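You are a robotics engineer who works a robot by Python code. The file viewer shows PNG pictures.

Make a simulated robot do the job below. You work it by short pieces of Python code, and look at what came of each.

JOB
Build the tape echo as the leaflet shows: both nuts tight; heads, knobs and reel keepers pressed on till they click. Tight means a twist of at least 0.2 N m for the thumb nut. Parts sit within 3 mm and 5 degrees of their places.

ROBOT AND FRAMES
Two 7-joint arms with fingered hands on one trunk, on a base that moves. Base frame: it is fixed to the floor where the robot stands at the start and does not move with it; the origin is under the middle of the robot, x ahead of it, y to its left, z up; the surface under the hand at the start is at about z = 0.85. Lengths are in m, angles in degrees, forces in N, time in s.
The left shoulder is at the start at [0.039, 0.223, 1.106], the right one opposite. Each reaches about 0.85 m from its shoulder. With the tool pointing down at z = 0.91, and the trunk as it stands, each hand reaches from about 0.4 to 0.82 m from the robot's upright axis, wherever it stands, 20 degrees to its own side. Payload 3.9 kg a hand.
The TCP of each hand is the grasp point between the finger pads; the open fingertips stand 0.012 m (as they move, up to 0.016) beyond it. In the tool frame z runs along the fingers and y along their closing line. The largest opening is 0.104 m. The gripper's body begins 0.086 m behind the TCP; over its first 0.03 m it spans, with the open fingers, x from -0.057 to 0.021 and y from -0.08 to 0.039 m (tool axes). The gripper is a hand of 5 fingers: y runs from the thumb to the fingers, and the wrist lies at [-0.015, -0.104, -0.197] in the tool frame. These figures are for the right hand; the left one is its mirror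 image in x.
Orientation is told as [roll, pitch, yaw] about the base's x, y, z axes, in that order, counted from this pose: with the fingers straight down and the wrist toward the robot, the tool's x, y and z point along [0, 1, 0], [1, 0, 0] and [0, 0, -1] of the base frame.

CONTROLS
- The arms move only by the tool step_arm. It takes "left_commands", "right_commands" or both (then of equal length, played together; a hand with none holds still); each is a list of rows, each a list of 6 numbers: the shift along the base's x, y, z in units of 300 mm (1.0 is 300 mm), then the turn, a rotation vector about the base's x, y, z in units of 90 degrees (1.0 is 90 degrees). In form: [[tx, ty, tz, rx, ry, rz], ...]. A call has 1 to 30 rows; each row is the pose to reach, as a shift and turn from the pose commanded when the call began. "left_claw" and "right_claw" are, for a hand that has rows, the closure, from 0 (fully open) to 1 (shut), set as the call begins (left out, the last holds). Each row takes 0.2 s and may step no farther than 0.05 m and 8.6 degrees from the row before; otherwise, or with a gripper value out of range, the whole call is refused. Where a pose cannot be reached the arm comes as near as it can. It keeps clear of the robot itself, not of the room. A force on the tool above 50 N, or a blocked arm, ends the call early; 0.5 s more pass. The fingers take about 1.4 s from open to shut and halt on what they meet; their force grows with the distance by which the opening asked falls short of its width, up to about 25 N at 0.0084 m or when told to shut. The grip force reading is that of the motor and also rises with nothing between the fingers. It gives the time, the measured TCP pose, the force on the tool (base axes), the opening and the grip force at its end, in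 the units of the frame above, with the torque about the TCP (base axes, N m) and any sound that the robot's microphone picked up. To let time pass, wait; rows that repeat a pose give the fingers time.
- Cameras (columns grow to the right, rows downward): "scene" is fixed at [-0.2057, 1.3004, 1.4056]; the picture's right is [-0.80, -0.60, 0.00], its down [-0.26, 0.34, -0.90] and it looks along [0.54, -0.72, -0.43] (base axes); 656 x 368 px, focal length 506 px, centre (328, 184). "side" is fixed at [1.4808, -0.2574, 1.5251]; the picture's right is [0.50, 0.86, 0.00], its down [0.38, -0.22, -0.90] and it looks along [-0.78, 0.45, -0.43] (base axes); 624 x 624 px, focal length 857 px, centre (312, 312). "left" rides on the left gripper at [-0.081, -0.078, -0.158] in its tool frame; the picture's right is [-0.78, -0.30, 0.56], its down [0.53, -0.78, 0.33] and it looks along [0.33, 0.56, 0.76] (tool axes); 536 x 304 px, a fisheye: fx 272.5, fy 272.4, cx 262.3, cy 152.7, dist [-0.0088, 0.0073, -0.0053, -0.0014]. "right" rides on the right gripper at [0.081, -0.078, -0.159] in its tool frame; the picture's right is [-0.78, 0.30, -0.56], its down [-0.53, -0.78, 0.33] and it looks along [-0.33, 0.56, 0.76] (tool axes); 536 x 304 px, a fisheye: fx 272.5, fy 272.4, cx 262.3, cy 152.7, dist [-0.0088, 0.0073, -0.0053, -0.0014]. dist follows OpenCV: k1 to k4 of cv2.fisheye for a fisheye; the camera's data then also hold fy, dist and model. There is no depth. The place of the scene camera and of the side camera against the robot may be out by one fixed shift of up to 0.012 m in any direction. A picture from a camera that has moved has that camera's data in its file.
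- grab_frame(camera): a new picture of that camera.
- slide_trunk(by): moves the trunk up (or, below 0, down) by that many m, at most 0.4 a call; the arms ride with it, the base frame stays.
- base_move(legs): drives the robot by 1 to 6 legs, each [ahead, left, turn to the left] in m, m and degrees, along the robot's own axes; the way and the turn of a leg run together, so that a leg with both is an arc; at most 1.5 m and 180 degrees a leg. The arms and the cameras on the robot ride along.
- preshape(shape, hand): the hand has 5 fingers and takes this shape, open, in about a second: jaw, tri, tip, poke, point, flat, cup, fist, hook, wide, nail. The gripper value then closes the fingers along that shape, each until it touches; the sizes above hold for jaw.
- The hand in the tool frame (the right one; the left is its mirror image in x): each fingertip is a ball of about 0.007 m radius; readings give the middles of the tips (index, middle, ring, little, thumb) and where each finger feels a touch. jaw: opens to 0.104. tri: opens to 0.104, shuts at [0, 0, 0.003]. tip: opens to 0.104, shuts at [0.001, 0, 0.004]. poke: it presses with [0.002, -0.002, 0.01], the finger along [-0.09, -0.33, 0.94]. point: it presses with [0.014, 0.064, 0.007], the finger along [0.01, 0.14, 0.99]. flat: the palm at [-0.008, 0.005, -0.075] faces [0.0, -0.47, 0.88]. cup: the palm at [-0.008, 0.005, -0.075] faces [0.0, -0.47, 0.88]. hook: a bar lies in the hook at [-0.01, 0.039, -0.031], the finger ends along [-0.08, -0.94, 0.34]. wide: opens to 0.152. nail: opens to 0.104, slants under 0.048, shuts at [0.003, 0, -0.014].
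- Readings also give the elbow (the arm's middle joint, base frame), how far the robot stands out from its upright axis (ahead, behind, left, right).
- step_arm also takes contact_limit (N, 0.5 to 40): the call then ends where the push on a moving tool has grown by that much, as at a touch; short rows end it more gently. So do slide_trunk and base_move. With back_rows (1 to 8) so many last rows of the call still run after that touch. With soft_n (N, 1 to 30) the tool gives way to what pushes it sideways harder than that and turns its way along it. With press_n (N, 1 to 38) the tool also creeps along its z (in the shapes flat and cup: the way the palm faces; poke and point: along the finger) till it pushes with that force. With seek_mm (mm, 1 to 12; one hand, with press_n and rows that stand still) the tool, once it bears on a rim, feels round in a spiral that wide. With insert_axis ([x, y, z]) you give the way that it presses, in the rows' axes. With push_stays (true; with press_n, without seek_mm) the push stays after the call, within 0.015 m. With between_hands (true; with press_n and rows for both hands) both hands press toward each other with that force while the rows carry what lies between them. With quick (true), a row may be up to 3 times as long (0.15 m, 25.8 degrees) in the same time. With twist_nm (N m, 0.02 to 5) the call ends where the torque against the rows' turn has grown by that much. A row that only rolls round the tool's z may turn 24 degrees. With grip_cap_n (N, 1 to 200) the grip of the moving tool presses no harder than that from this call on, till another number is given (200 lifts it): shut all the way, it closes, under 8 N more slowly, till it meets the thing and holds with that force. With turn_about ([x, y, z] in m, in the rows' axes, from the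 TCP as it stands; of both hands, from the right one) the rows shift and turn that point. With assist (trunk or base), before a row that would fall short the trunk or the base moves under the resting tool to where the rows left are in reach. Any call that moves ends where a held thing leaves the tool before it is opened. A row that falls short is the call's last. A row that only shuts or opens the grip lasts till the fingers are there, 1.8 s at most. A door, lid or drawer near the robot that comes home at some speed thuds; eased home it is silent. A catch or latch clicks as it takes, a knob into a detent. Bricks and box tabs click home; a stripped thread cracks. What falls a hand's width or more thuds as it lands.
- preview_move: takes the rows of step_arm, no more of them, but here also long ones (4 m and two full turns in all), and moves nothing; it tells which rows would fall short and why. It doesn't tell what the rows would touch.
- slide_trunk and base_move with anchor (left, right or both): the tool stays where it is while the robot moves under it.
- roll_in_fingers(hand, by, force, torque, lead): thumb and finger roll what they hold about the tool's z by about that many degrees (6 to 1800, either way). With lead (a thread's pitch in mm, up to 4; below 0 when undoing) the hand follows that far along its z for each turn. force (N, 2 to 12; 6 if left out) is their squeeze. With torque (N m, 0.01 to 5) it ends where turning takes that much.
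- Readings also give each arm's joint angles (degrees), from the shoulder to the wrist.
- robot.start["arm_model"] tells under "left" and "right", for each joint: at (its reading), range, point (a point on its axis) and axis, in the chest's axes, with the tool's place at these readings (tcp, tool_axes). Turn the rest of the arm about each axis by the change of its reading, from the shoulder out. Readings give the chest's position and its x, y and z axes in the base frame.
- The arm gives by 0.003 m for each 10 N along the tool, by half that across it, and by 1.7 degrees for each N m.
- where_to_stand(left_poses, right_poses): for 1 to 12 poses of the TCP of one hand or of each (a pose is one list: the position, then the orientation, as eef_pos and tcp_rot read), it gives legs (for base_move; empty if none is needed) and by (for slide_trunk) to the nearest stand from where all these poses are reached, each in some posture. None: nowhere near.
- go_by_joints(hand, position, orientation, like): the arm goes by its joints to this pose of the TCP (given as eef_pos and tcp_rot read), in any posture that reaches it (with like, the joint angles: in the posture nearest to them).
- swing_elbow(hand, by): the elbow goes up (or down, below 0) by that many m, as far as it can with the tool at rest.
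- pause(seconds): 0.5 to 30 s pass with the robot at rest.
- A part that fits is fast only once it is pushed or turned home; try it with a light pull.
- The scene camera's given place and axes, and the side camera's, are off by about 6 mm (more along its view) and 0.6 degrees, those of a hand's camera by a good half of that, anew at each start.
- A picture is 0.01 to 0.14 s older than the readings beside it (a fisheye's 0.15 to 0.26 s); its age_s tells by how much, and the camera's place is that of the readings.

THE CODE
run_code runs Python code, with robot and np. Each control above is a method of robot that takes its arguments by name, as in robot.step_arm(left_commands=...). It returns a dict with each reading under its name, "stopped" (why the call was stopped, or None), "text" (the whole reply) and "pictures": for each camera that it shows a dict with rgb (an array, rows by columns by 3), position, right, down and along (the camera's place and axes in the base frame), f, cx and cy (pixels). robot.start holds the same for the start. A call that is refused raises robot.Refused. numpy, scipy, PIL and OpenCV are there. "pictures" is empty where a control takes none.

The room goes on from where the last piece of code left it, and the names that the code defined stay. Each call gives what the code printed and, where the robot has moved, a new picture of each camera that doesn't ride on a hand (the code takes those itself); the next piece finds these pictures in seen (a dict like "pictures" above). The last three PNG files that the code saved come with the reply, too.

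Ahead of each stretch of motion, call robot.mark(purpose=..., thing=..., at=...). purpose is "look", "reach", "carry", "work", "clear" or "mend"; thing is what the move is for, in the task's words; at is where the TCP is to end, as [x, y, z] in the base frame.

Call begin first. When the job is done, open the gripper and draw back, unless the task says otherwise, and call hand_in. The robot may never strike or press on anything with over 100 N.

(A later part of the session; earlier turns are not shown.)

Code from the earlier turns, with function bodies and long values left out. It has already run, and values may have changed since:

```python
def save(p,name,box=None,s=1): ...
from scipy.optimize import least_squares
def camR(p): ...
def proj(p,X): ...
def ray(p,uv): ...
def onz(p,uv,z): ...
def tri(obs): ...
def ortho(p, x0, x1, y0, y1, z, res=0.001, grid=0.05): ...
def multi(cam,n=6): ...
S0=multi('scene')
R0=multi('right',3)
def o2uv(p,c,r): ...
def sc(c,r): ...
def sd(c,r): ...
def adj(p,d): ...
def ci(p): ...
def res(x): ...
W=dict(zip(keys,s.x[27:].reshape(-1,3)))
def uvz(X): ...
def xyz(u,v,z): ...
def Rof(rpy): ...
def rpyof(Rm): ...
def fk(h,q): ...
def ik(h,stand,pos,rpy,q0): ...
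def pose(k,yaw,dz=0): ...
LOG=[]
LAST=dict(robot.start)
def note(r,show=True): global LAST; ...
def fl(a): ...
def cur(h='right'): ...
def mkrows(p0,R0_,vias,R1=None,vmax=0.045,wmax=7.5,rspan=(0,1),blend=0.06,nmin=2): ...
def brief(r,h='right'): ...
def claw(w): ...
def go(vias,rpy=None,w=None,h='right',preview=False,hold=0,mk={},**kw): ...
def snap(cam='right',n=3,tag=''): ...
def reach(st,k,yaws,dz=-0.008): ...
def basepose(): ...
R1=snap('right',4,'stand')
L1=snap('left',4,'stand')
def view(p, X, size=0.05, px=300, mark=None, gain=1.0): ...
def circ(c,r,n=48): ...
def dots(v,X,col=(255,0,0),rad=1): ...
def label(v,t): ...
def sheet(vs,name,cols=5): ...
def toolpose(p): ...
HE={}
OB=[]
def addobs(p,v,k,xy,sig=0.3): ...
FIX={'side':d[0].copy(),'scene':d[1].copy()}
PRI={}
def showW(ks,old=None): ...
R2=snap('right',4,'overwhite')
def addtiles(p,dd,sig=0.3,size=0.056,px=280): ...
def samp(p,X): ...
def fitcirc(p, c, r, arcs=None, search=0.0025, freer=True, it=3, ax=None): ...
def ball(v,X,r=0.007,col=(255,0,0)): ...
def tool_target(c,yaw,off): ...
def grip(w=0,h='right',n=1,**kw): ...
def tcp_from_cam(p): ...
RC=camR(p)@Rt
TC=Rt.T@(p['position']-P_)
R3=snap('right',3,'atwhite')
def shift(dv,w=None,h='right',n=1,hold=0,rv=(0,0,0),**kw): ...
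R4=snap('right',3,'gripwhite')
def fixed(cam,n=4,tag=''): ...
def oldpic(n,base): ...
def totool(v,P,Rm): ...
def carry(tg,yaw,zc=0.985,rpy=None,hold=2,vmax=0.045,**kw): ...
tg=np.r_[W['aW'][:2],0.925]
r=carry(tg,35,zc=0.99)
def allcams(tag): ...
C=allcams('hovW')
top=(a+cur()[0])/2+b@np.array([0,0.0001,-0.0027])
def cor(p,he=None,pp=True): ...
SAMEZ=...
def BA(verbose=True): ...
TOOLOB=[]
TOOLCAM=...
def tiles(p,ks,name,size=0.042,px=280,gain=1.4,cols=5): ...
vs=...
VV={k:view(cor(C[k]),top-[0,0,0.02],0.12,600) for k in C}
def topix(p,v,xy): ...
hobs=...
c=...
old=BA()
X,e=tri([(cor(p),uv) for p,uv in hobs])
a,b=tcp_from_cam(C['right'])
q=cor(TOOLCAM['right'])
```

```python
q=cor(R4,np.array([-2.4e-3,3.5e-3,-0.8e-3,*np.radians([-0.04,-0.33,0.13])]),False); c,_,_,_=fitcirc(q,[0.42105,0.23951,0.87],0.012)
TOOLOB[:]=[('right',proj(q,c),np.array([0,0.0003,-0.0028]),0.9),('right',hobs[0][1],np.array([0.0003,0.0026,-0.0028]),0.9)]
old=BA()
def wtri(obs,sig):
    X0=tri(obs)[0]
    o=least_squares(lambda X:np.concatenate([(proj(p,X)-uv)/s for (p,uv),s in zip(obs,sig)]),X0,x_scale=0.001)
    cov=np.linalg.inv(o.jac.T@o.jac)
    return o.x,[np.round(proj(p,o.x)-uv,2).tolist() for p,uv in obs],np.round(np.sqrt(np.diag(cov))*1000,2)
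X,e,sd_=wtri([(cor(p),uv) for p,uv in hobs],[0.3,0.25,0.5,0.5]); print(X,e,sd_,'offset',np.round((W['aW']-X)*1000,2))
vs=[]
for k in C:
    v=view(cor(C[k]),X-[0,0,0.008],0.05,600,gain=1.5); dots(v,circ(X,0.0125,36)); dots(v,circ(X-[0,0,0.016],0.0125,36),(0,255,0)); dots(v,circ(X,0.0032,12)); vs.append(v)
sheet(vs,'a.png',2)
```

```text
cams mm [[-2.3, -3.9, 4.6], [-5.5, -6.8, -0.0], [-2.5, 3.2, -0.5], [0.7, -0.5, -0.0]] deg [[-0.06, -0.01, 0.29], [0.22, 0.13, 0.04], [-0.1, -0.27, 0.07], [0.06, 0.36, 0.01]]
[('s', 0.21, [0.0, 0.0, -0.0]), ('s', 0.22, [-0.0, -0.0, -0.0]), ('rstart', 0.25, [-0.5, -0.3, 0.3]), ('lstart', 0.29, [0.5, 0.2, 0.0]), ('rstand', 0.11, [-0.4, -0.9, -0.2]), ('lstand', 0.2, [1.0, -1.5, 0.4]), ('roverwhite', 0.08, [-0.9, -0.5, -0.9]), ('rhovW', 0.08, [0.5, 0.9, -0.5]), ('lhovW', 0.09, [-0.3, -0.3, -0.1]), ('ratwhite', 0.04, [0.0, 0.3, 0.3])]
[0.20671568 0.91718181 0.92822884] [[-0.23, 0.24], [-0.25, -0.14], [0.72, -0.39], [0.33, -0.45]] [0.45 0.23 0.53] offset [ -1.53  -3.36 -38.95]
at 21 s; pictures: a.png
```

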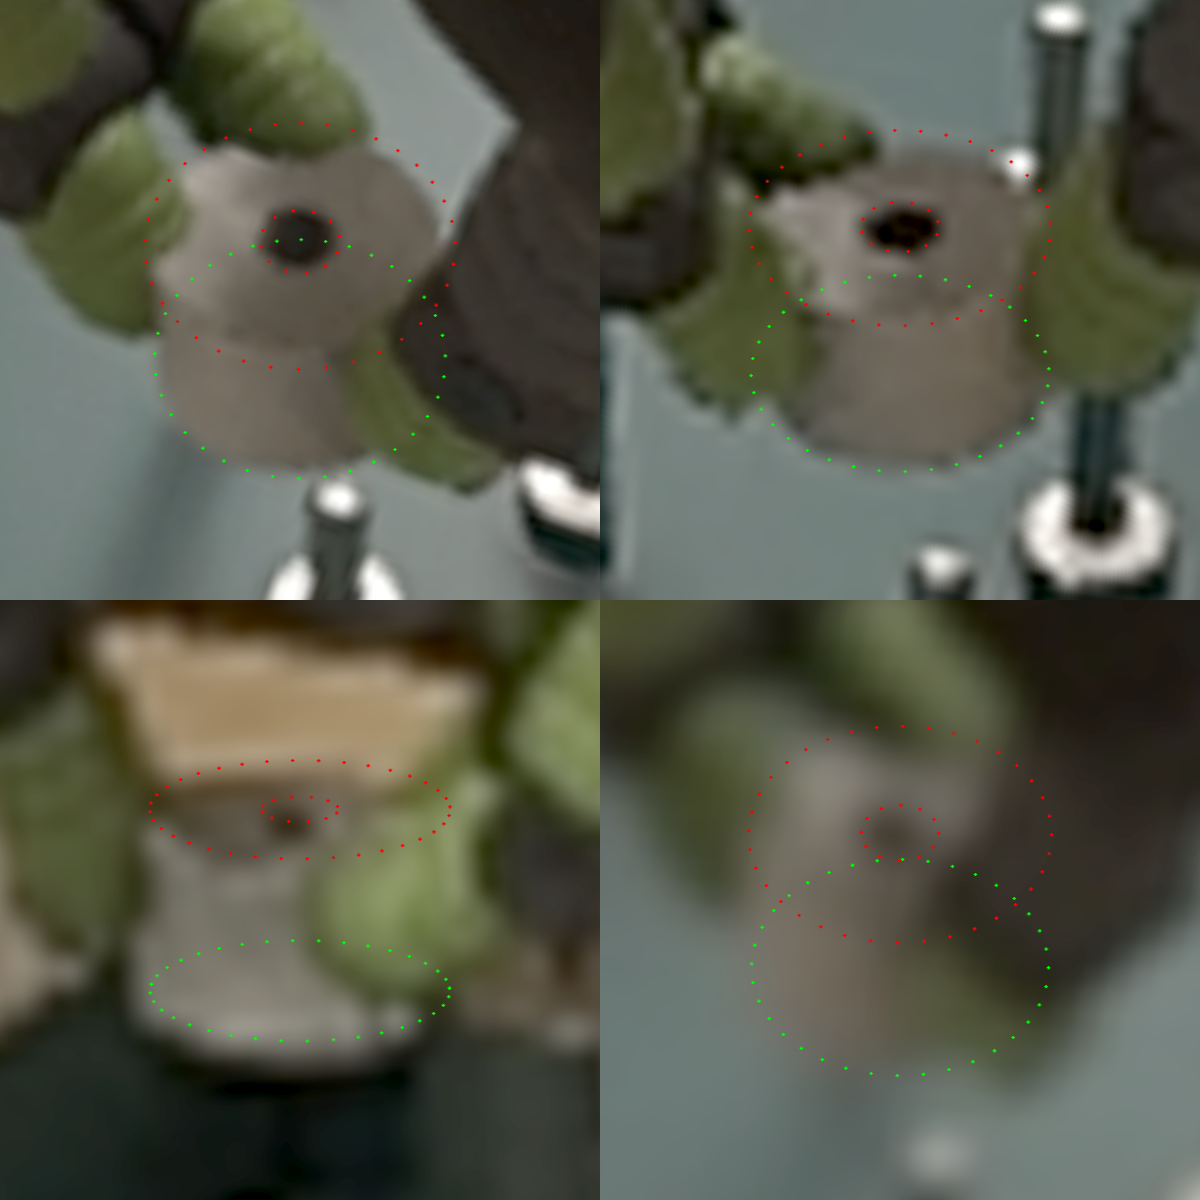

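```python
def rowsmm(pts,h='right',hold=0,w=None,rv=None,**kw):
    rows=[fl(np.r_[np.array(p)/300.,(np.zeros(3) if rv is None else np.array(rv[i])/90.)]) for i,p in enumerate(pts)]; rows+=[rows[-1]]*hold
    a={h+'_commands':rows}
    if w is not None: a[h+'_claw']=claw(w)
    p0=cur(h)[0]; r=note(robot.step_arm(**a,**kw)); brief(r,h); print('   moved',np.round((cur(h)[0]-p0)*1000,1)); return r
def lower(dx,dy,dz,step=5,limit=4,hold=2,rv=None,**kw):
    n=int(np.ceil(abs(dz)/step)); f=[min(1,(i+1)/2) for i in range(n)]
    return rowsmm([[dx*f[i],dy*f[i],-dz*(i+1)/n] for i in range(n)],hold=hold,contact_limit=limit,rv=None if rv is None else [np.array(rv)*a for a in f],**kw)
r=lower(-1.4,-3.0,36)
C=allcams('onW'); P_,Rt=cur()
sheet([view(cor(C[k]),W['aW'],0.12,600,gain=1.5) for k in ('right','scene','side','left')],'a.png',2)
```

```text
t 22.9 stopped: None | pos [0.2023, 0.9131, 0.8908] rot [-0.4, -0.1, 35.1] F [-2.5, 0.4, 1.6] T [-0.02, -0.03, 0.03] w 0.0146 g 18.4
   extra {'left_mean force': [-0.2, 0.17, 0.05], 'right_mean force': [-2.04, 0.94, 0.82], 'right_touch': [[0.0073, 0.0128, 0.003], [-0.0071, 0.0114, 0.0052], None, None, [0.0001, -0.0087, 0.0027]], "right joints allow a turn about the tool's z of": [70.0, -60.0]}
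   moved [ -3.   -1.5 -35.2]
at 23 s; pictures: scene, side, a.png
```

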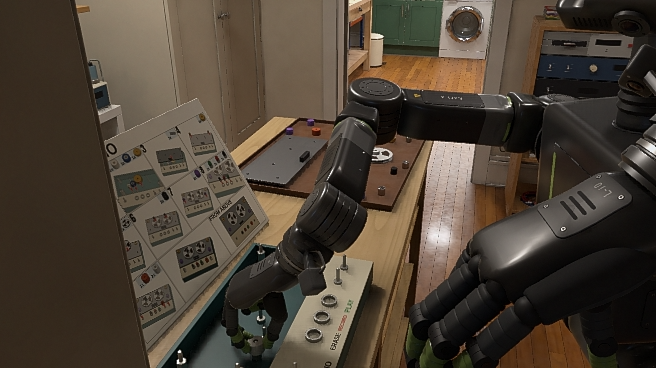

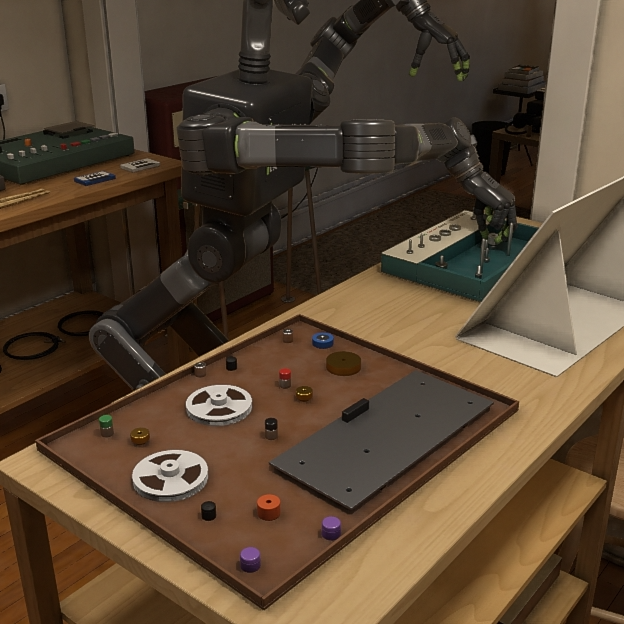

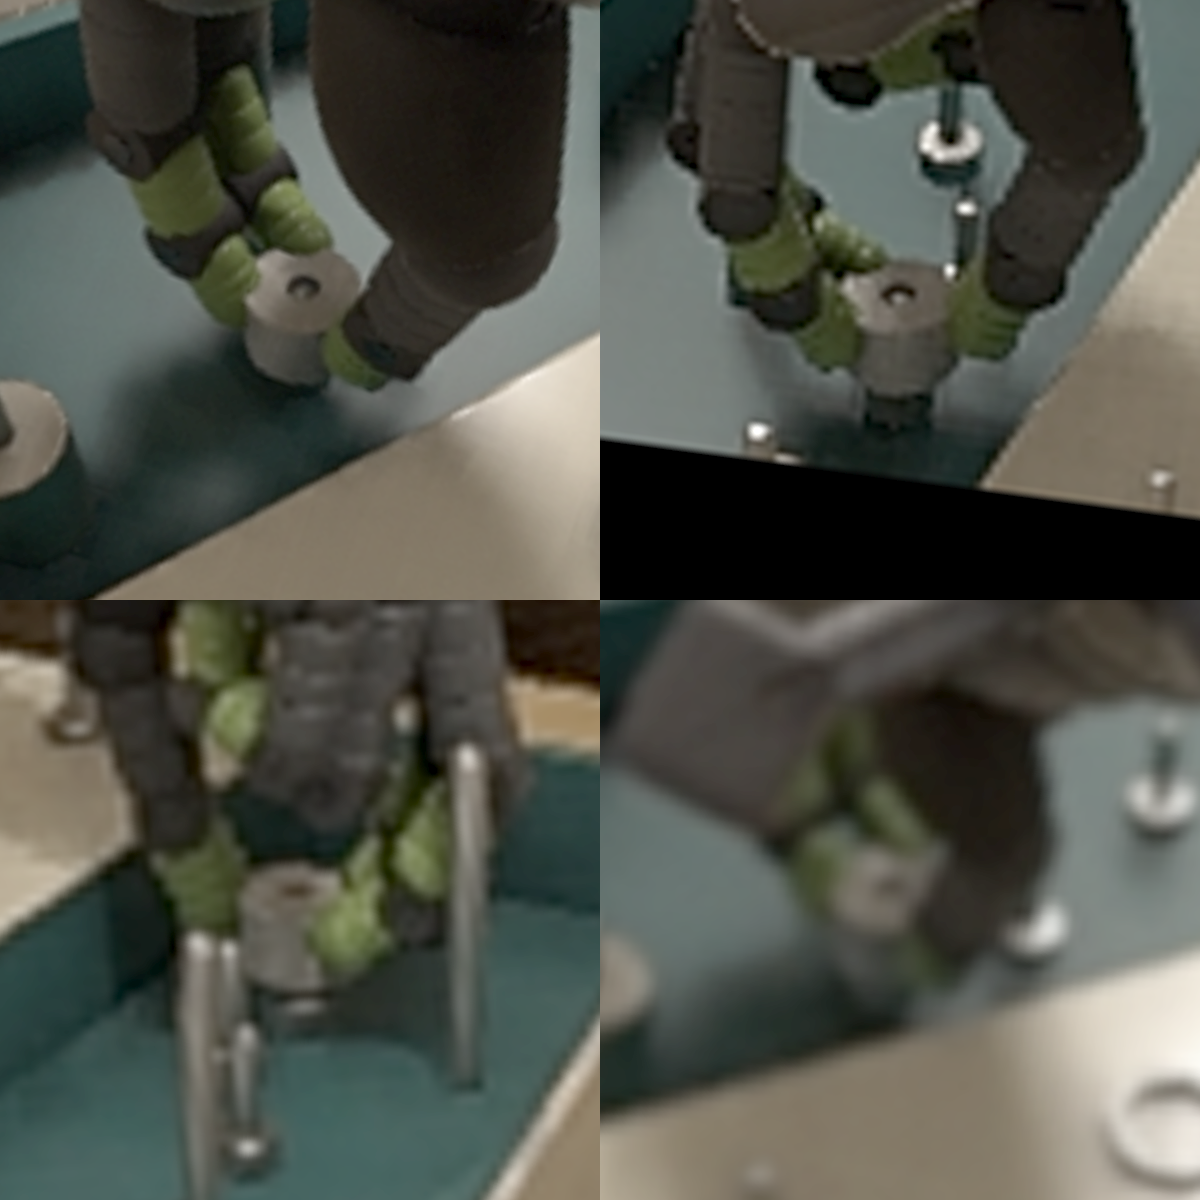

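```python
r=rowsmm([[-0.4,0.2,-4]],contact_limit=5)
robot.mark(purpose='clear',thing='white pulley',at=fl(cur()[0]+[0,0,0.06]))
r=grip(0.029)
C=allcams('relW')
sheet([view(cor(C[k]),W['aW'],0.12,600,gain=1.5) for k in ('right','scene')],'a.png',2)
```

```text
t 23.5 stopped: None | pos [0.2043, 0.9122, 0.8866] rot [-0.5, -0.2, 34.9] F [-3.1, 0.8, 1.7] T [0.03, 0.0, -0.01] w 0.0146 g 18.3
   extra {'right_touch': [[0.0067, 0.0118, 0.0031], [-0.0055, 0.0113, 0.0049], None, None, [0.0009, -0.0094, 0.003]], "right joints allow a turn about the tool's z of": [70.0, -60.0]}
   moved [ 2.  -0.9 -4.2]
t 25.1 stopped: None | pos [0.2045, 0.9124, 0.8866] rot [-0.4, -0.1, 35.0] F [0.8, 0.6, 0.3] T [0.04, -0.03, -0.02] w 0.0302 g 0.0
   extra {'left_mean force': [-0.02, -0.06, 0.24], 'right_mean force': [-0.79, 0.43, 0.41], "right joints allow a turn about the tool's z of": [70.0, -60.0]}
   tips [[0.0098, 0.0209, 0.0043], [-0.0087, 0.022, 0.0045], [-0.0255, -0.0075, -0.0573], [-0.0358, -0.0078, -0.0635], [-0.0001, -0.0234, 0.003]]
at 25 s; pictures: scene, side, a.png
```

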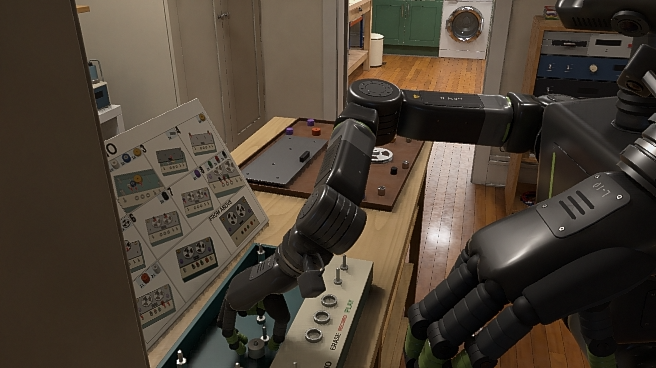

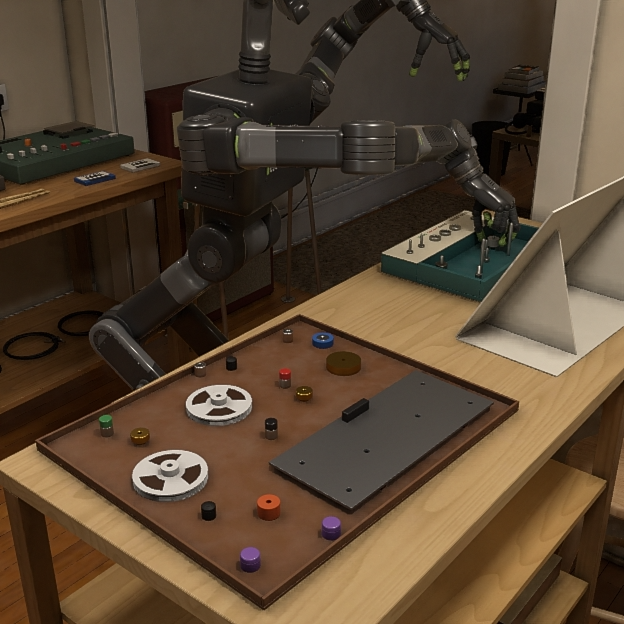

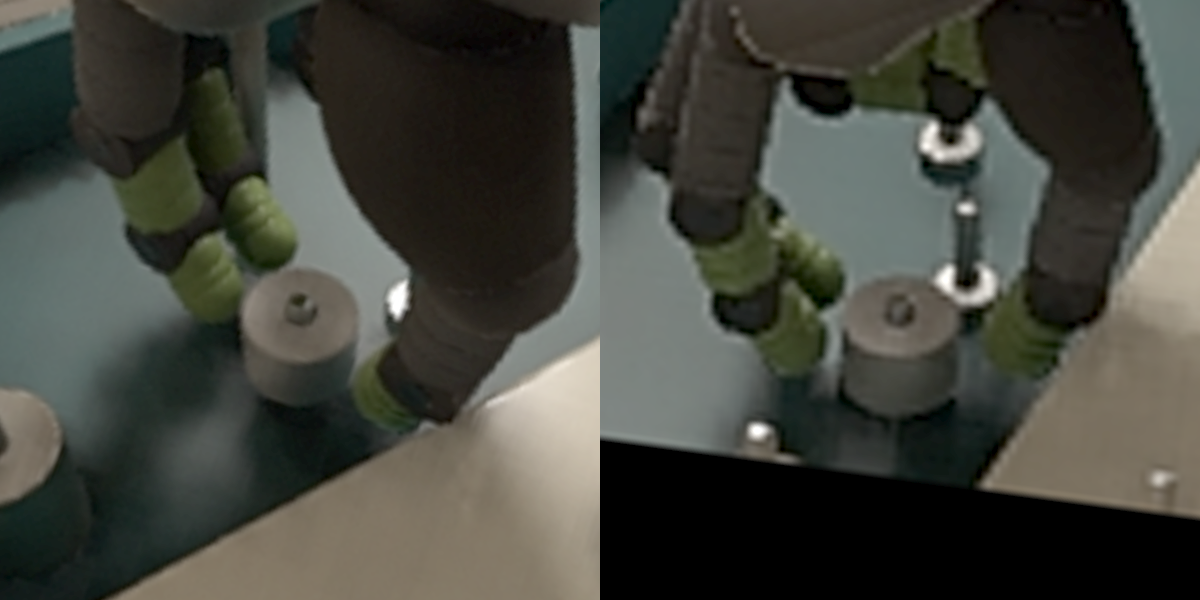

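```python
def rise(dz=0.06,step=0.03,**kw):
    n=int(np.ceil(dz/step)); return shift([0,0,dz],n=n,**kw)
def est(p=None):
    # best TCP estimate: mean of the reading and of the hand camera's place
    if p is None: p=robot.grab_frame(camera='right')['pictures']['right']
    a,b=tcp_from_cam(p); return (a+cur()[0])/2
def reachto(tg,yaw,w,zc=0.985,hold=2,rpy=None,**kw):
    p0=cur()[0]; tg=np.asarray(tg,float)
    vias=[np.r_[tg[:2],zc],tg]
    if p0[2]<zc-0.01: vias=[np.r_[p0[:2],zc]]+vias
    return go(vias,rpy or [0,0,yaw],w=w,hold=hold,mk=dict(rspan=(0.03,0.85),blend=0.06),**kw)
def inhand(p,r0,ztop,c0=None,arcs=None,search=0.003):
    # part's top circle in the tool frame, from the hand camera
    a,b=tcp_from_cam(p); q=cor(p,pp=False); c0=a+b@np.array([0,0.001,0]) if c0 is None else np.array(c0); c0[2]=ztop
    c,r_,E,e=fitcirc(q,c0,r0,arcs=arcs,search=search); t=b.T@(c-a)
    print('top centre',np.round(c,4),'r %.2f e %.2f'%(r_*1000,e),'in tool',np.round(t*1000,1))
    v=view(q,c,max(0.07,r0*4),500,gain=1.4); dots(v,circ(c,r_)); return t,v
r=rise(0.065)
tg=tool_target(np.r_[W['blue'][:2],0.8665],5,[0,0.001,0])
robot.mark(purpose='reach',thing='blue wheel',at=fl(tg))
r=reachto(tg,5,0.056,zc=0.975)
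p=snap('right',3,'atblue'); print(np.round((est(p)-tg)*1000,1))
t,v=inhand(p,0.018,W['blue'][2],W['blue']); save(v,'a.png')
```

```text
t 26.1 stopped: None | pos [0.2058, 0.9122, 0.9499] rot [-0.4, -0.1, 35.0] F [-0.7, -0.3, 1.0] T [0.01, -0.04, 0.01] w 0.0302 g 0.1
   extra {"right joints allow a turn about the tool's z of": [70.0, -60.0]}
t 31.0 stopped: None | pos [0.381, 0.392, 0.8675] rot [0.2, 0.0, 5.0] F [0.5, 0.8, -1.1] T [0.0, 0.0, -0.02] w 0.0545 g 0.0
   extra {'left_mean force': [0.15, -0.02, 0.16], 'right_mean force': [0.0, 0.18, -0.1], "right joints allow a turn about the tool's z of": [300.0, -40.0]}
[-0.5  0.3  0.3]
top centre [0.3826 0.3908 0.8656] r 17.76 e 0.05 in tool [-0.6  2.7  0.4]
at 31 s; pictures: scene, side, a.png
```

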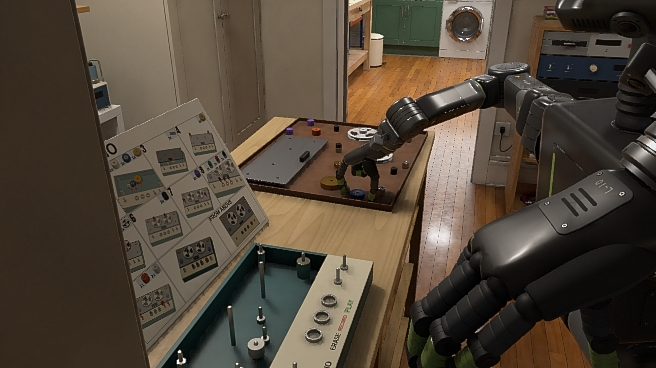

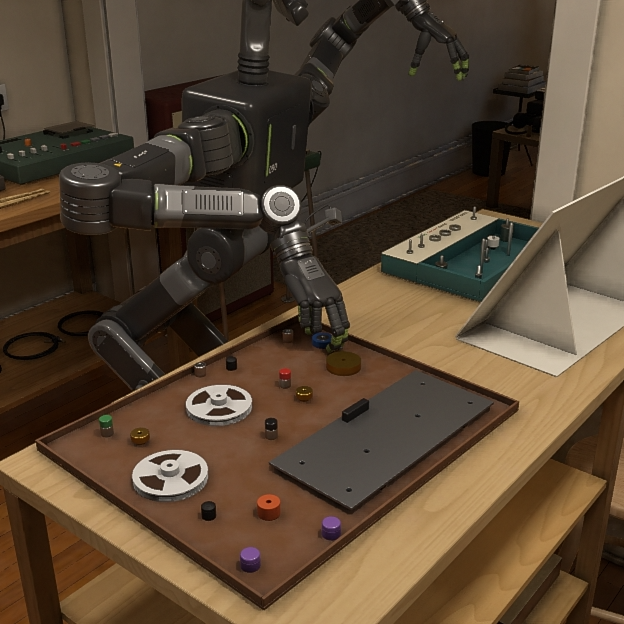

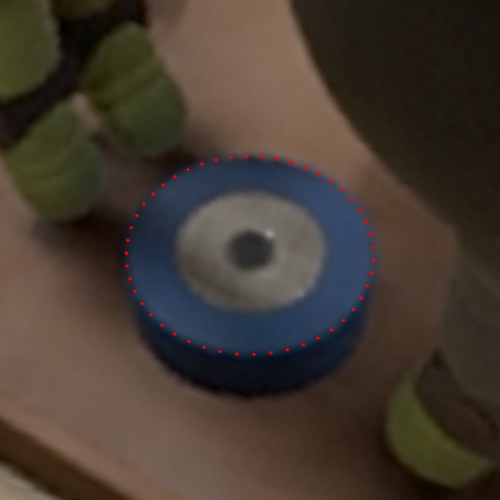

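```python
def touchc(r=None):
    T=[t for t in (r or LAST).get('right_touch',[]) if t is not None]
    if len(T)<3: return None
    T=np.array(T); o=least_squares(lambda x:np.hypot(T[:,0]-x[0],T[:,1]-x[1])-x[2],[0,0,0.012]); return np.round(np.r_[o.x,T[:,2].mean()]*1000,1)
Rt=cur()[1]
r=shift(Rt@np.array([-0.0005,0.0012,0.0008]),w=0,hold=4,grip_cap_n=13); print(r['right_fingertips'],touchc(r))
p=snap('right',3,'gripblue'); t,v=inhand(p,0.018,W['blue'][2],W['blue']); save(v,'a.png')
tg=tool_target(np.r_[W['aB'][:2],0.93],-10,[t[0],t[1],0])
carry(tg,-10,zc=0.99,preview=True,hold=0)
```

```text
t 32.5 stopped: None | pos [0.3815, 0.3916, 0.8672] rot [0.2, 0.0, 5.0] F [-0.4, -0.3, 2.3] T [0.01, 0.02, -0.05] w 0.0296 g 13.4
   extra {'left_mean force': [0.06, 0.22, 0.0], 'right_mean force': [-0.18, 0.09, 1.51], 'right_touch': [[0.0065, 0.0159, 0.0055], [-0.006, 0.0159, 0.0039], None, None, [0.0001, -0.0199, 0.004]], "right joints allow a turn about the tool's z of": [300.0, -40.0]}
[[0.0089, 0.0198, 0.0039], [-0.0091, 0.0196, 0.0038], [-0.0255, -0.0069, -0.0568], [-0.0359, -0.0075, -0.0627], [0.0006, -0.0243, 0.0024]] [ 0.3 -1.5 18.4  4.5]
top centre [0.3787 0.3907 0.8656] r 17.77 e 0.04 in tool [-0.3 -0.8  0.4]
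18 rows; every row is in reach
right fingertips at the last pose, as now bent (base frame): [[0.238, 0.89, 0.925], [0.235, 0.873, 0.925], [0.205, 0.862, 0.986], [0.202, 0.851, 0.992], [0.193, 0.889, 0.926]]
at 33 s; pictures: scene, side, a.png
```

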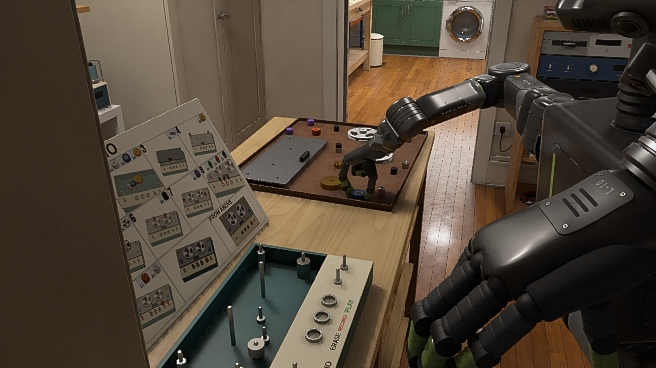

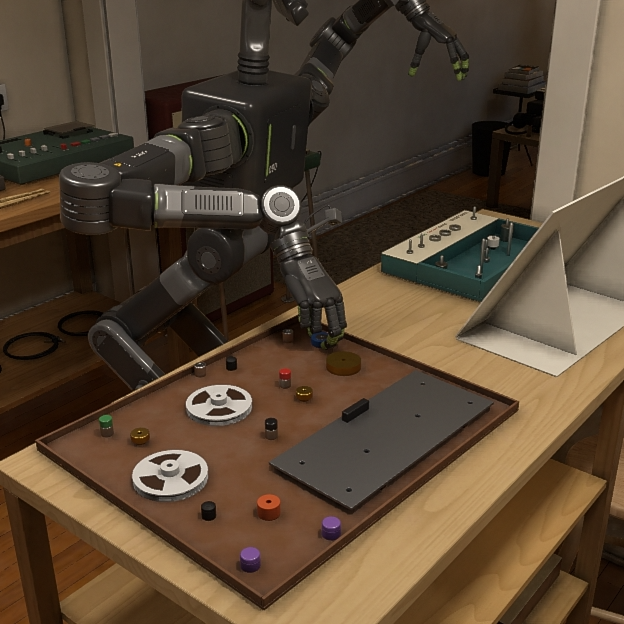

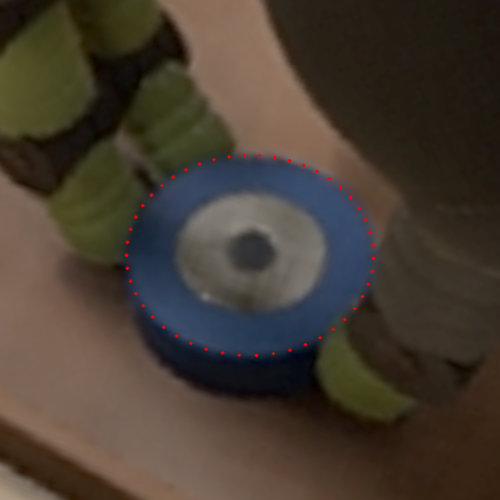

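```python
robot.mark(purpose='carry',thing='blue wheel',at=fl(np.r_[W['aB'][:2],0.889]))
r=carry(tg,-10,zc=0.99); print(touchc(r),r['right_joint angles'])
C=allcams('hovB'); P_=est(C['right']); print(np.round((P_-tg)*1000,1))
top=P_+cur()[1]@t
def hoverviews(C,top,R_,pins,size=0.1,cams=('right','scene','side','left'),dz=0.02,name='a.png'):
    VV={}
    for k in cams:
        v=view(cor(C[k]),top-[0,0,dz],size,600,gain=1.5); dots(v,circ(top,R_,24)); dots(v,top,rad=1.5); dots(v,[W[q] for q in pins],(0,255,255),1.5); VV[k]=v
    sheet(list(VV.values()),name,2); return VV
VV=hoverviews(C,top,0.018,['aW','aB','aBc','aF','aFc','spL'],0.12)
tiles(C['right'],['aW','aB','aBc','aF','aFc','spL','gL','gLc','sK','sR'],'b.png')
```

```text
t 37.4 stopped: None | pos [0.2161, 0.8845, 0.931] rot [0.0, 0.1, -10.1] F [0.2, 0.6, 0.4] T [-0.02, 0.02, 0.01] w 0.0282 g 13.0
   extra {'left_mean force': [-0.3, -0.18, -0.17], 'right_mean force': [-0.04, -0.34, -0.19], 'right_touch': [[0.0067, 0.0152, 0.0039], [-0.0068, 0.0156, 0.0031], None, None, [0.0003, -0.0174, 0.0031]], "right joints allow a turn about the tool's z of": [40.0, -100.0]}
[-0.5 -0.3 17.1  3.4] [105.5, -7.1, -100.0, 70.8, -108.3, 102.3, -59.5]
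[-0.9  0.2 -0.1]
at 37 s; pictures: scene, side, a.png, b.png
```

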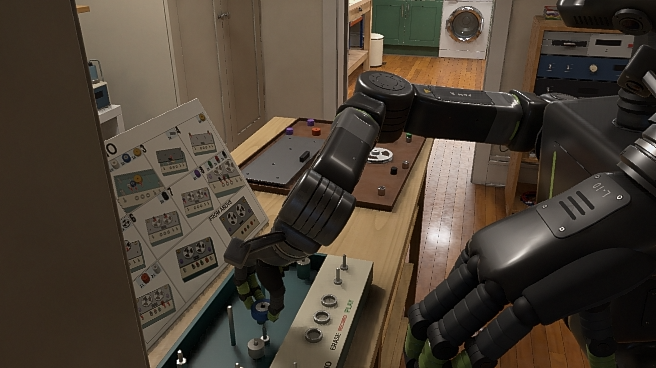

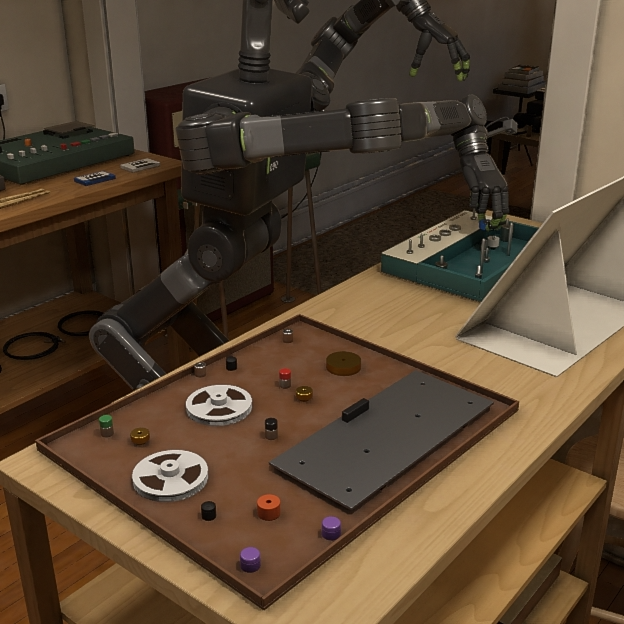

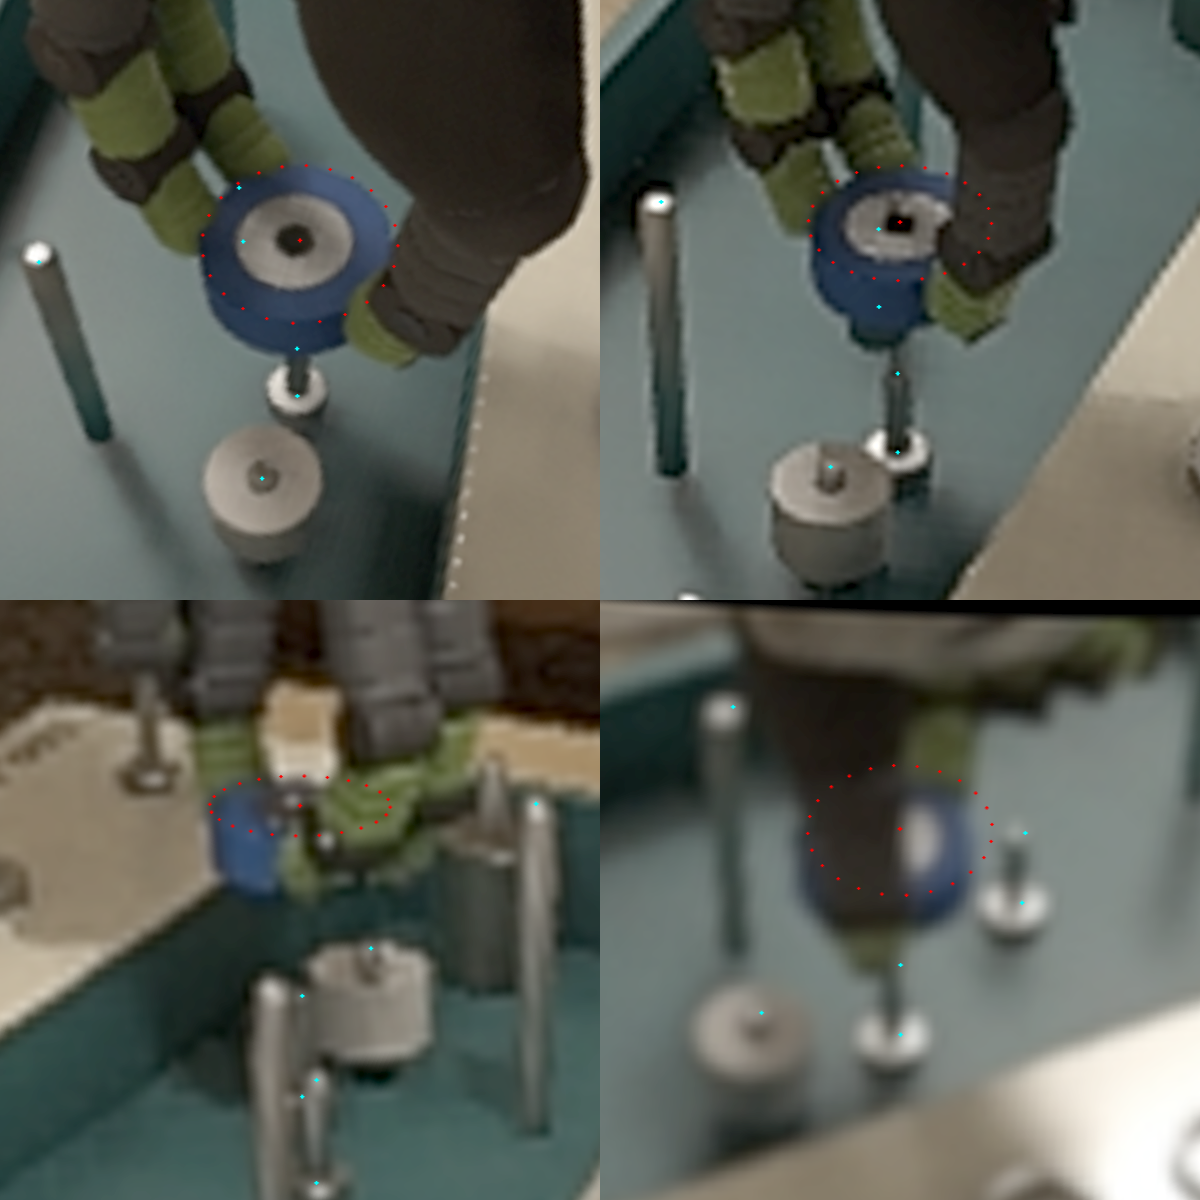

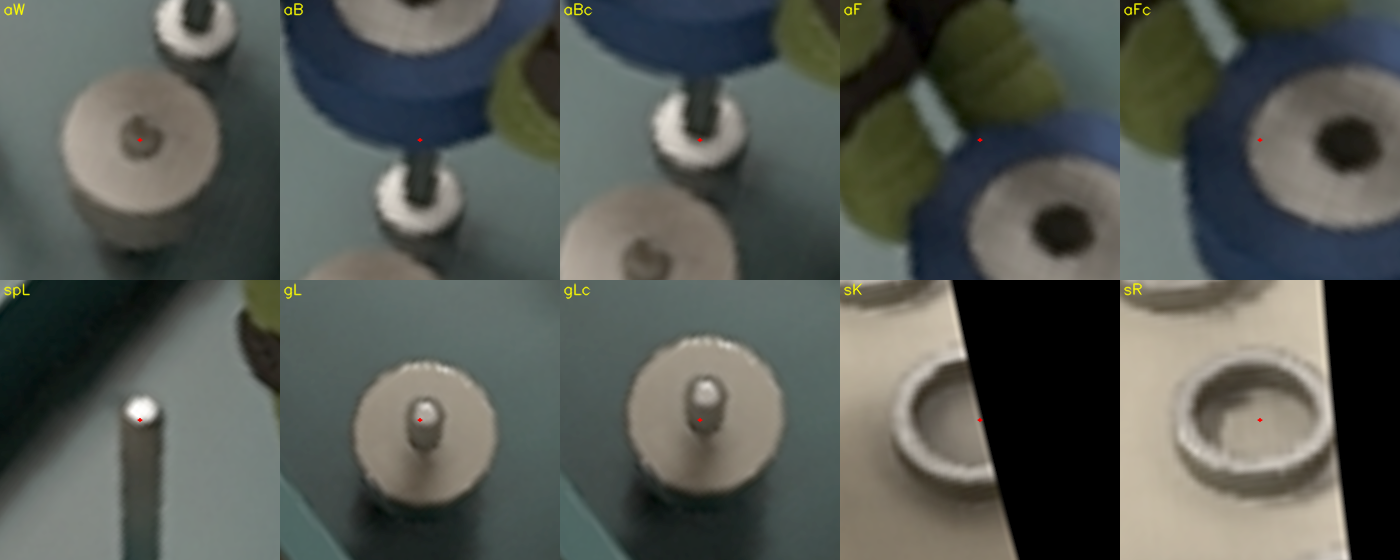

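```python
hobs=[(C[k],topix(C[k],VV[k],xy)) for k,xy in dict(right=(294,240),scene=(299,223),left=(287,238)).items()]
addtiles(C['right'],dict(aW=(141,131),aBc=(140,130),spL=(142,131),gL=(145,133),gLc=(146,135),sR=(138,130)),0.3,0.042)
for k,xy in dict(spL=(123,111),aW=(157,419),aBc=(292,439),aFc=(413,308),aF=(415,236)).items(): addobs(C['left'],VV['left'],k,xy,0.3)
old=BA(); showW(['aW','aB','aBc','aF','spL','gL'],old)
X,e,sd_=wtri([(cor(p),uv) for p,uv in hobs],[0.3,0.25,0.5]); print(X,e,sd_,'offset',np.round((W['aB']-X)*1000,2))
q=cor(TOOLCAM['right']); a,b=tcp_from_cam(C['right']); qq=cor(C['right'])
for z in (-0.001,0,0.001):
    T=onz(q,hobs[0][1],z); Xh=qq['position']+ray(qq,hobs[0][1])*np.linalg.norm(T-q['position']); print(np.round(T*1000,1),np.round(Xh,4),np.round((W['aB']-Xh)*1000,2))
```

```text
cams mm [[-2.5, -3.8, 4.5], [-5.4, -7.2, 0.6], [-2.6, 3.2, -0.8], [0.7, -0.7, -0.4]] deg [[-0.06, 0.01, 0.29], [0.23, 0.14, 0.04], [-0.09, -0.25, 0.08], [0.11, 0.4, 0.03]]
[('s', 0.22, [0.0, 0.0, 0.0]), ('s', 0.22, [-0.0, 0.0, -0.0]), ('rstart', 0.25, [-0.6, -0.3, 0.4]), ('lstart', 0.29, [0.5, 0.5, -0.0]), ('rstand', 0.12, [-0.3, -1.1, -0.1]), ('lstand', 0.2, [0.9, -1.2, 0.2]), ('roverwhite', 0.08, [-0.9, -0.7, -0.8]), ('rhovW', 0.09, [0.7, 0.6, -0.3]), ('lhovW', 0.08, [-0.4, -0.1, -0.2]), ('ratwhite', 0.04, [0.1, 0.1, 0.5]), ('rhovB', 0.1, [-0.3, 0.4, -0.5]), ('lhovB', 0.16, [0.2, -0.4, 0.2])]
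aW [0.2052 0.9135 0.8897] uv [0.5053 0.7882] [ 0.  -0.3  0.5]
aB [0.2163 0.8845 0.8898] uv [0.5058 0.7572] [ 0.1 -0.3  0.5]
aBc [0.2163 0.8845 0.8681] uv [0.5058 0.7572] [ 0.1 -0.3  0.5]
aF [0.2529 0.8552 0.8898] uv [0.5301 0.7171] [ 0.  -0.3  0.5]
spL [0.2507 0.9162 0.9321] uv [0.5489 0.7752] [ 0.1 -0.3  0.5]
gL [0.1802 0.9717 0.9099] uv [0.5017 0.8515] [-0.  -0.4  0.6]
[0.21547867 0.88604655 0.9295448 ] [[0.52, 0.3], [-0.59, 0.51], [-0.27, -0.3]] [0.49 0.57 0.86] offset [  0.83  -1.5  -39.73]
[-0.2 -0.2 -1. ] [0.2157 0.8864 0.9293] [  0.64  -1.82 -39.5 ]
[-0.7  0.3  0. ] [0.2161 0.8858 0.9283] [  0.22  -1.21 -38.5 ]
[-1.2  0.8  1. ] [0.2165 0.8851 0.9273] [ -0.2  -0.6 -37.5]
at 37 s; pictures: none, as the robot has not moved
```

```python
r=lower(0.3,-1.3,39)
C=allcams('onB')
sheet([view(cor(C[k]),W['aB'],0.12,600,gain=1.5) for k in ('right','scene')],'a.png',2)
```

```text
t 39.5 stopped: stopped in row 8 (right hand): the force on the tool changed by as much as was asked; the commanded pose now lies on the row's line, as far along as the tool got | pos [0.216, 0.8841, 0.9017] rot [0.0, 0.1, -10.1] F [-0.7, -0.4, 0.9] T [0.02, 0.0, -0.02] w 0.0274 g 12.7
   extra {'right_touch': [[0.0061, 0.0156, 0.0041], [-0.0069, 0.0156, 0.0026], None, None, [-0.0013, -0.0179, 0.0034]], "right joints allow a turn about the tool's z of": [40.0, -100.0], 'stopped in row 8 (right hand)': "the force on the tool changed by as much as was asked; the commanded pose now lies on the row's line, as far along as the tool got"}
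   moved [ -0.1  -0.4 -29.3]
at 39 s; pictures: scene, side, a.png
```

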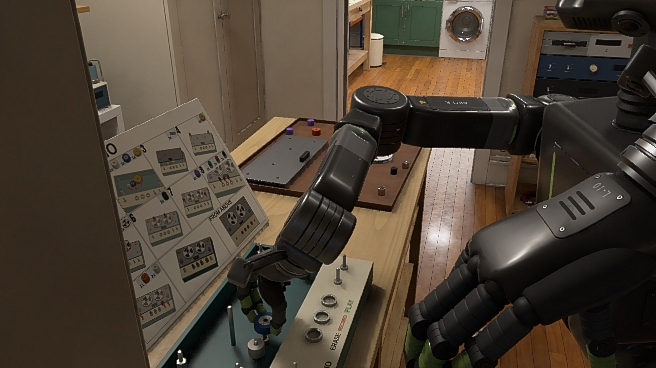

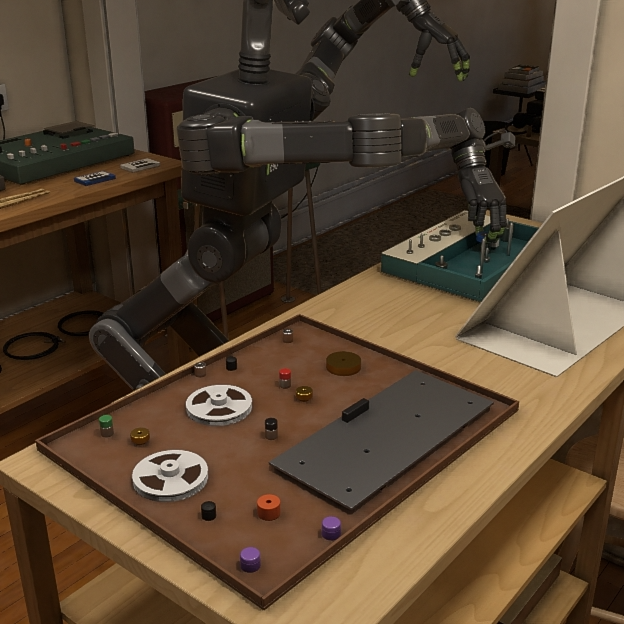

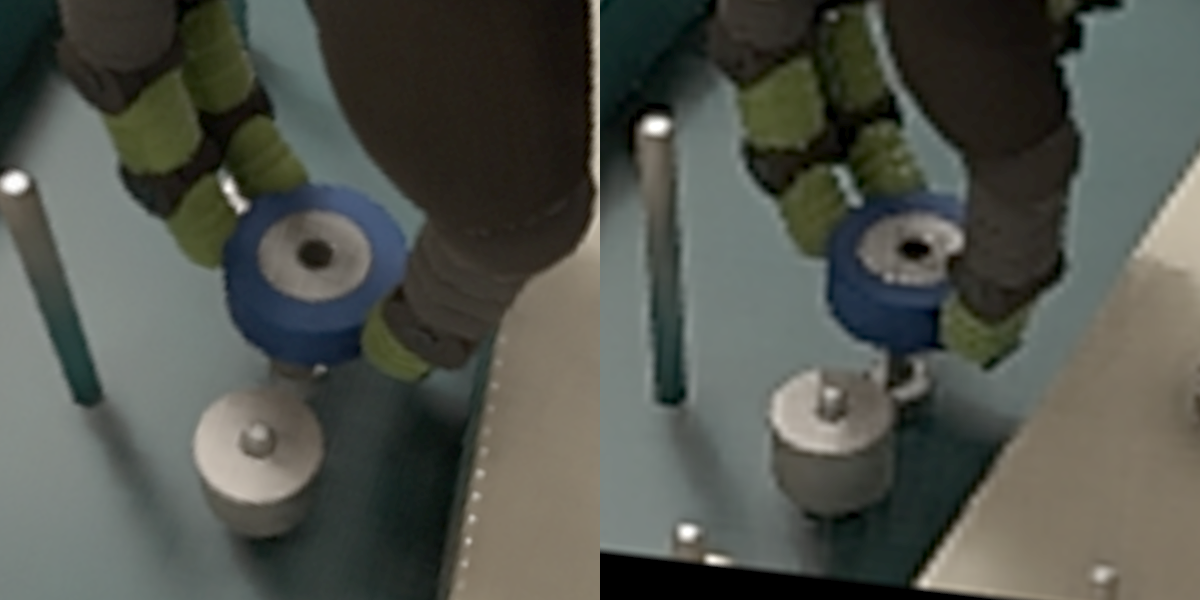

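```python
Cp={k:hobs[i][0] for i,k in enumerate(('right','scene','left'))}
V2={k:view(cor(C[k]),W['aB'],0.12,600) for k in C}
h2=[(C[k],topix(C[k],V2[k],xy)) for k,xy in dict(right=(315,254),scene=(314,248)).items()]
print('hole px before/after',hobs[0][1],h2[0][1])
for k,xy in dict(spL=(14,183),aW=(258,434)).items(): print(k,proj(V2['right'],W[k]),xy)
for q in (Cp['right'],C['right']):
    a,b=tcp_from_cam(q); print(np.round(a,4),np.round(rpyof(b),2),q['state']['right_eef_pos'],q['state']['right_tcp_rot'],q['state']['right_joint angles'],q['state']['right_elbow'],q['state']['chest position'])
X,e,sd_=wtri([(cor(p),uv) for p,uv in h2],[0.3,0.25]); print(X,e,sd_,'offset',np.round((W['aB']-X)*1000,2))
for p,uv in h2: print(np.round((W['aB']-onz(cor(p),uv,0.9015))*1000,2))
def fkw(s,h='right'):
    a,b,_=fk(h,s[h+'_joint angles']); Cx=np.array(s['chest axes']).T; return Cx@a+np.array(s['chest position']),Cx@b
for s in LOG:
    if 'right_joint angles' in s:
        a,b=fkw(s); print(s['clock'],np.round((np.array(s['right_eef_pos'])-a)*1000,1),np.round(np.array(s['right_tcp_rot'])-rpyof(b),1),np.round(a,4))
```

```text
hole px before/after [265.09587904 198.08881304] [266.16654451 199.20886036]
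spL [ 13.8710199  182.82013981] (14, 183)
aW [256.99505982 435.0943151 ] (258, 434)
[0.2162 0.886  0.9289] [ -0.     0.26 -10.23] [0.2161, 0.8845, 0.931] [0.0, 0.1, -10.1] [105.5, -7.1, -100.0, 70.8, -108.3, 102.3, -59.5] [0.2094, 0.5994, 1.1606] [-0.1821, 0.5269, 1.1123]
[0.2158 0.8825 0.9015] [ 1.000e-02  2.300e-01 -1.009e+01] [0.216, 0.8841, 0.9017] [0.0, 0.1, -10.1] [101.4, -6.6, -99.0, 71.6, -112.6, 102.7, -58.6] [0.2114, 0.6022, 1.1355] [-0.1813, 0.527, 1.1108]
[0.21507904 0.88134299 0.90238612] [[-0.13, -0.09], [0.19, -0.12]] [0.65 0.83 1.23] offset [  1.23   3.2  -12.58]
[  0.88   3.88 -11.69]
[  0.42   3.57 -11.69]
0.9 [-0.   3.1 -2.8] [-0.1  0.1  0.1] [0.4282 0.0772 1.1362]
6.6 [ 0.5  2.5 -1.2] [-0.2 -0.1  0.1] [0.1234 0.8386 1.1341]
11.8 [-1.1  1.4 -0.2] [-0.1 -0.1 -0.1] [0.4272 0.239  0.9157]
13.0 [-1.7  1.   0.1] [-0.1 -0.1  0.2] [0.4213 0.2365 0.8678]
13.5 [-1.   1.1  0.7] [-0.1 -0.2  0.2] [0.4206 0.2365 0.8673]
14.9 [-2.2  1.7 -1.3] [-0.  -0.   0.1] [0.4233 0.238  0.8687]
20.8 [-0.8  1.1 -1.1] [-0.  -0.  -0.1] [0.2061 0.9135 0.9271]
22.9 [-3.5  1.7 -0.1] [-0.2  0.   0.2] [0.2058 0.9114 0.8909]
23.5 [-0.   1.  -0.7] [-0.3 -0.1 -0.1] [0.2043 0.9112 0.8873]
25.1 [-1.8  2.9 -1.8] [-0.1  0.   0.1] [0.2063 0.9095 0.8884]
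26.1 [-1.2  3.1 -2.4] [-0.1 -0.1  0.1] [0.207  0.9091 0.9523]
31.0 [-0.9  1.7  0.4] [-0.1 -0.1  0. ] [0.3819 0.3903 0.8671]
32.5 [-0.5  1.6  0.7] [-0.1 -0.2 -0.1] [0.382  0.39   0.8665]
37.4 [-0.6  0.7  0.7] [-0.1 -0.1  0. ] [0.2167 0.8838 0.9303]
39.5 [-1.5  2.1 -2. ] [-0.1 -0.   0. ] [0.2175 0.882  0.9037]
at 39 s; pictures: none, as the robot has not moved
```

```python
r=rowsmm([[0.3,1.5,1.2],[0.7,3.5,1.2]],hold=4)
C=allcams('onB2'); V2={k:view(cor(C[k]),W['aB'],0.06,600,gain=1.5) for k in ('right','scene')}
for k,v in V2.items():
    dots(v,[W[q] for q in ('aW','aB','aBc','spL')],(0,255,255),1.5); dots(v,circ(W['aB']+[0,0,0.013],0.0105,24)); dots(v,W['aB']+[0,0,0.013],rad=2)
sheet(list(V2.values()),'a.png',2)
a,b=tcp_from_cam(C['right']); print(a)
```

```text
t 40.7 stopped: None | pos [0.2179, 0.8872, 0.9017] rot [0.0, 0.1, -10.1] F [0.2, -0.7, -0.9] T [-0.01, -0.06, -0.01] w 0.0275 g 13.4
   extra {'left_mean force': [-0.06, 0.04, 0.38], 'right_mean force': [0.24, 0.08, 0.14], 'right_touch': [[0.0054, 0.0145, 0.0045], [-0.0069, 0.0143, 0.0029], None, None, [-0.0012, -0.0175, 0.0029]], "right joints allow a turn about the tool's z of": [40.0, -100.0]}
   moved [1.9 3.1 0. ]
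[0.21709984 0.88795458 0.90202127]
at 41 s; pictures: scene, side, a.png
```

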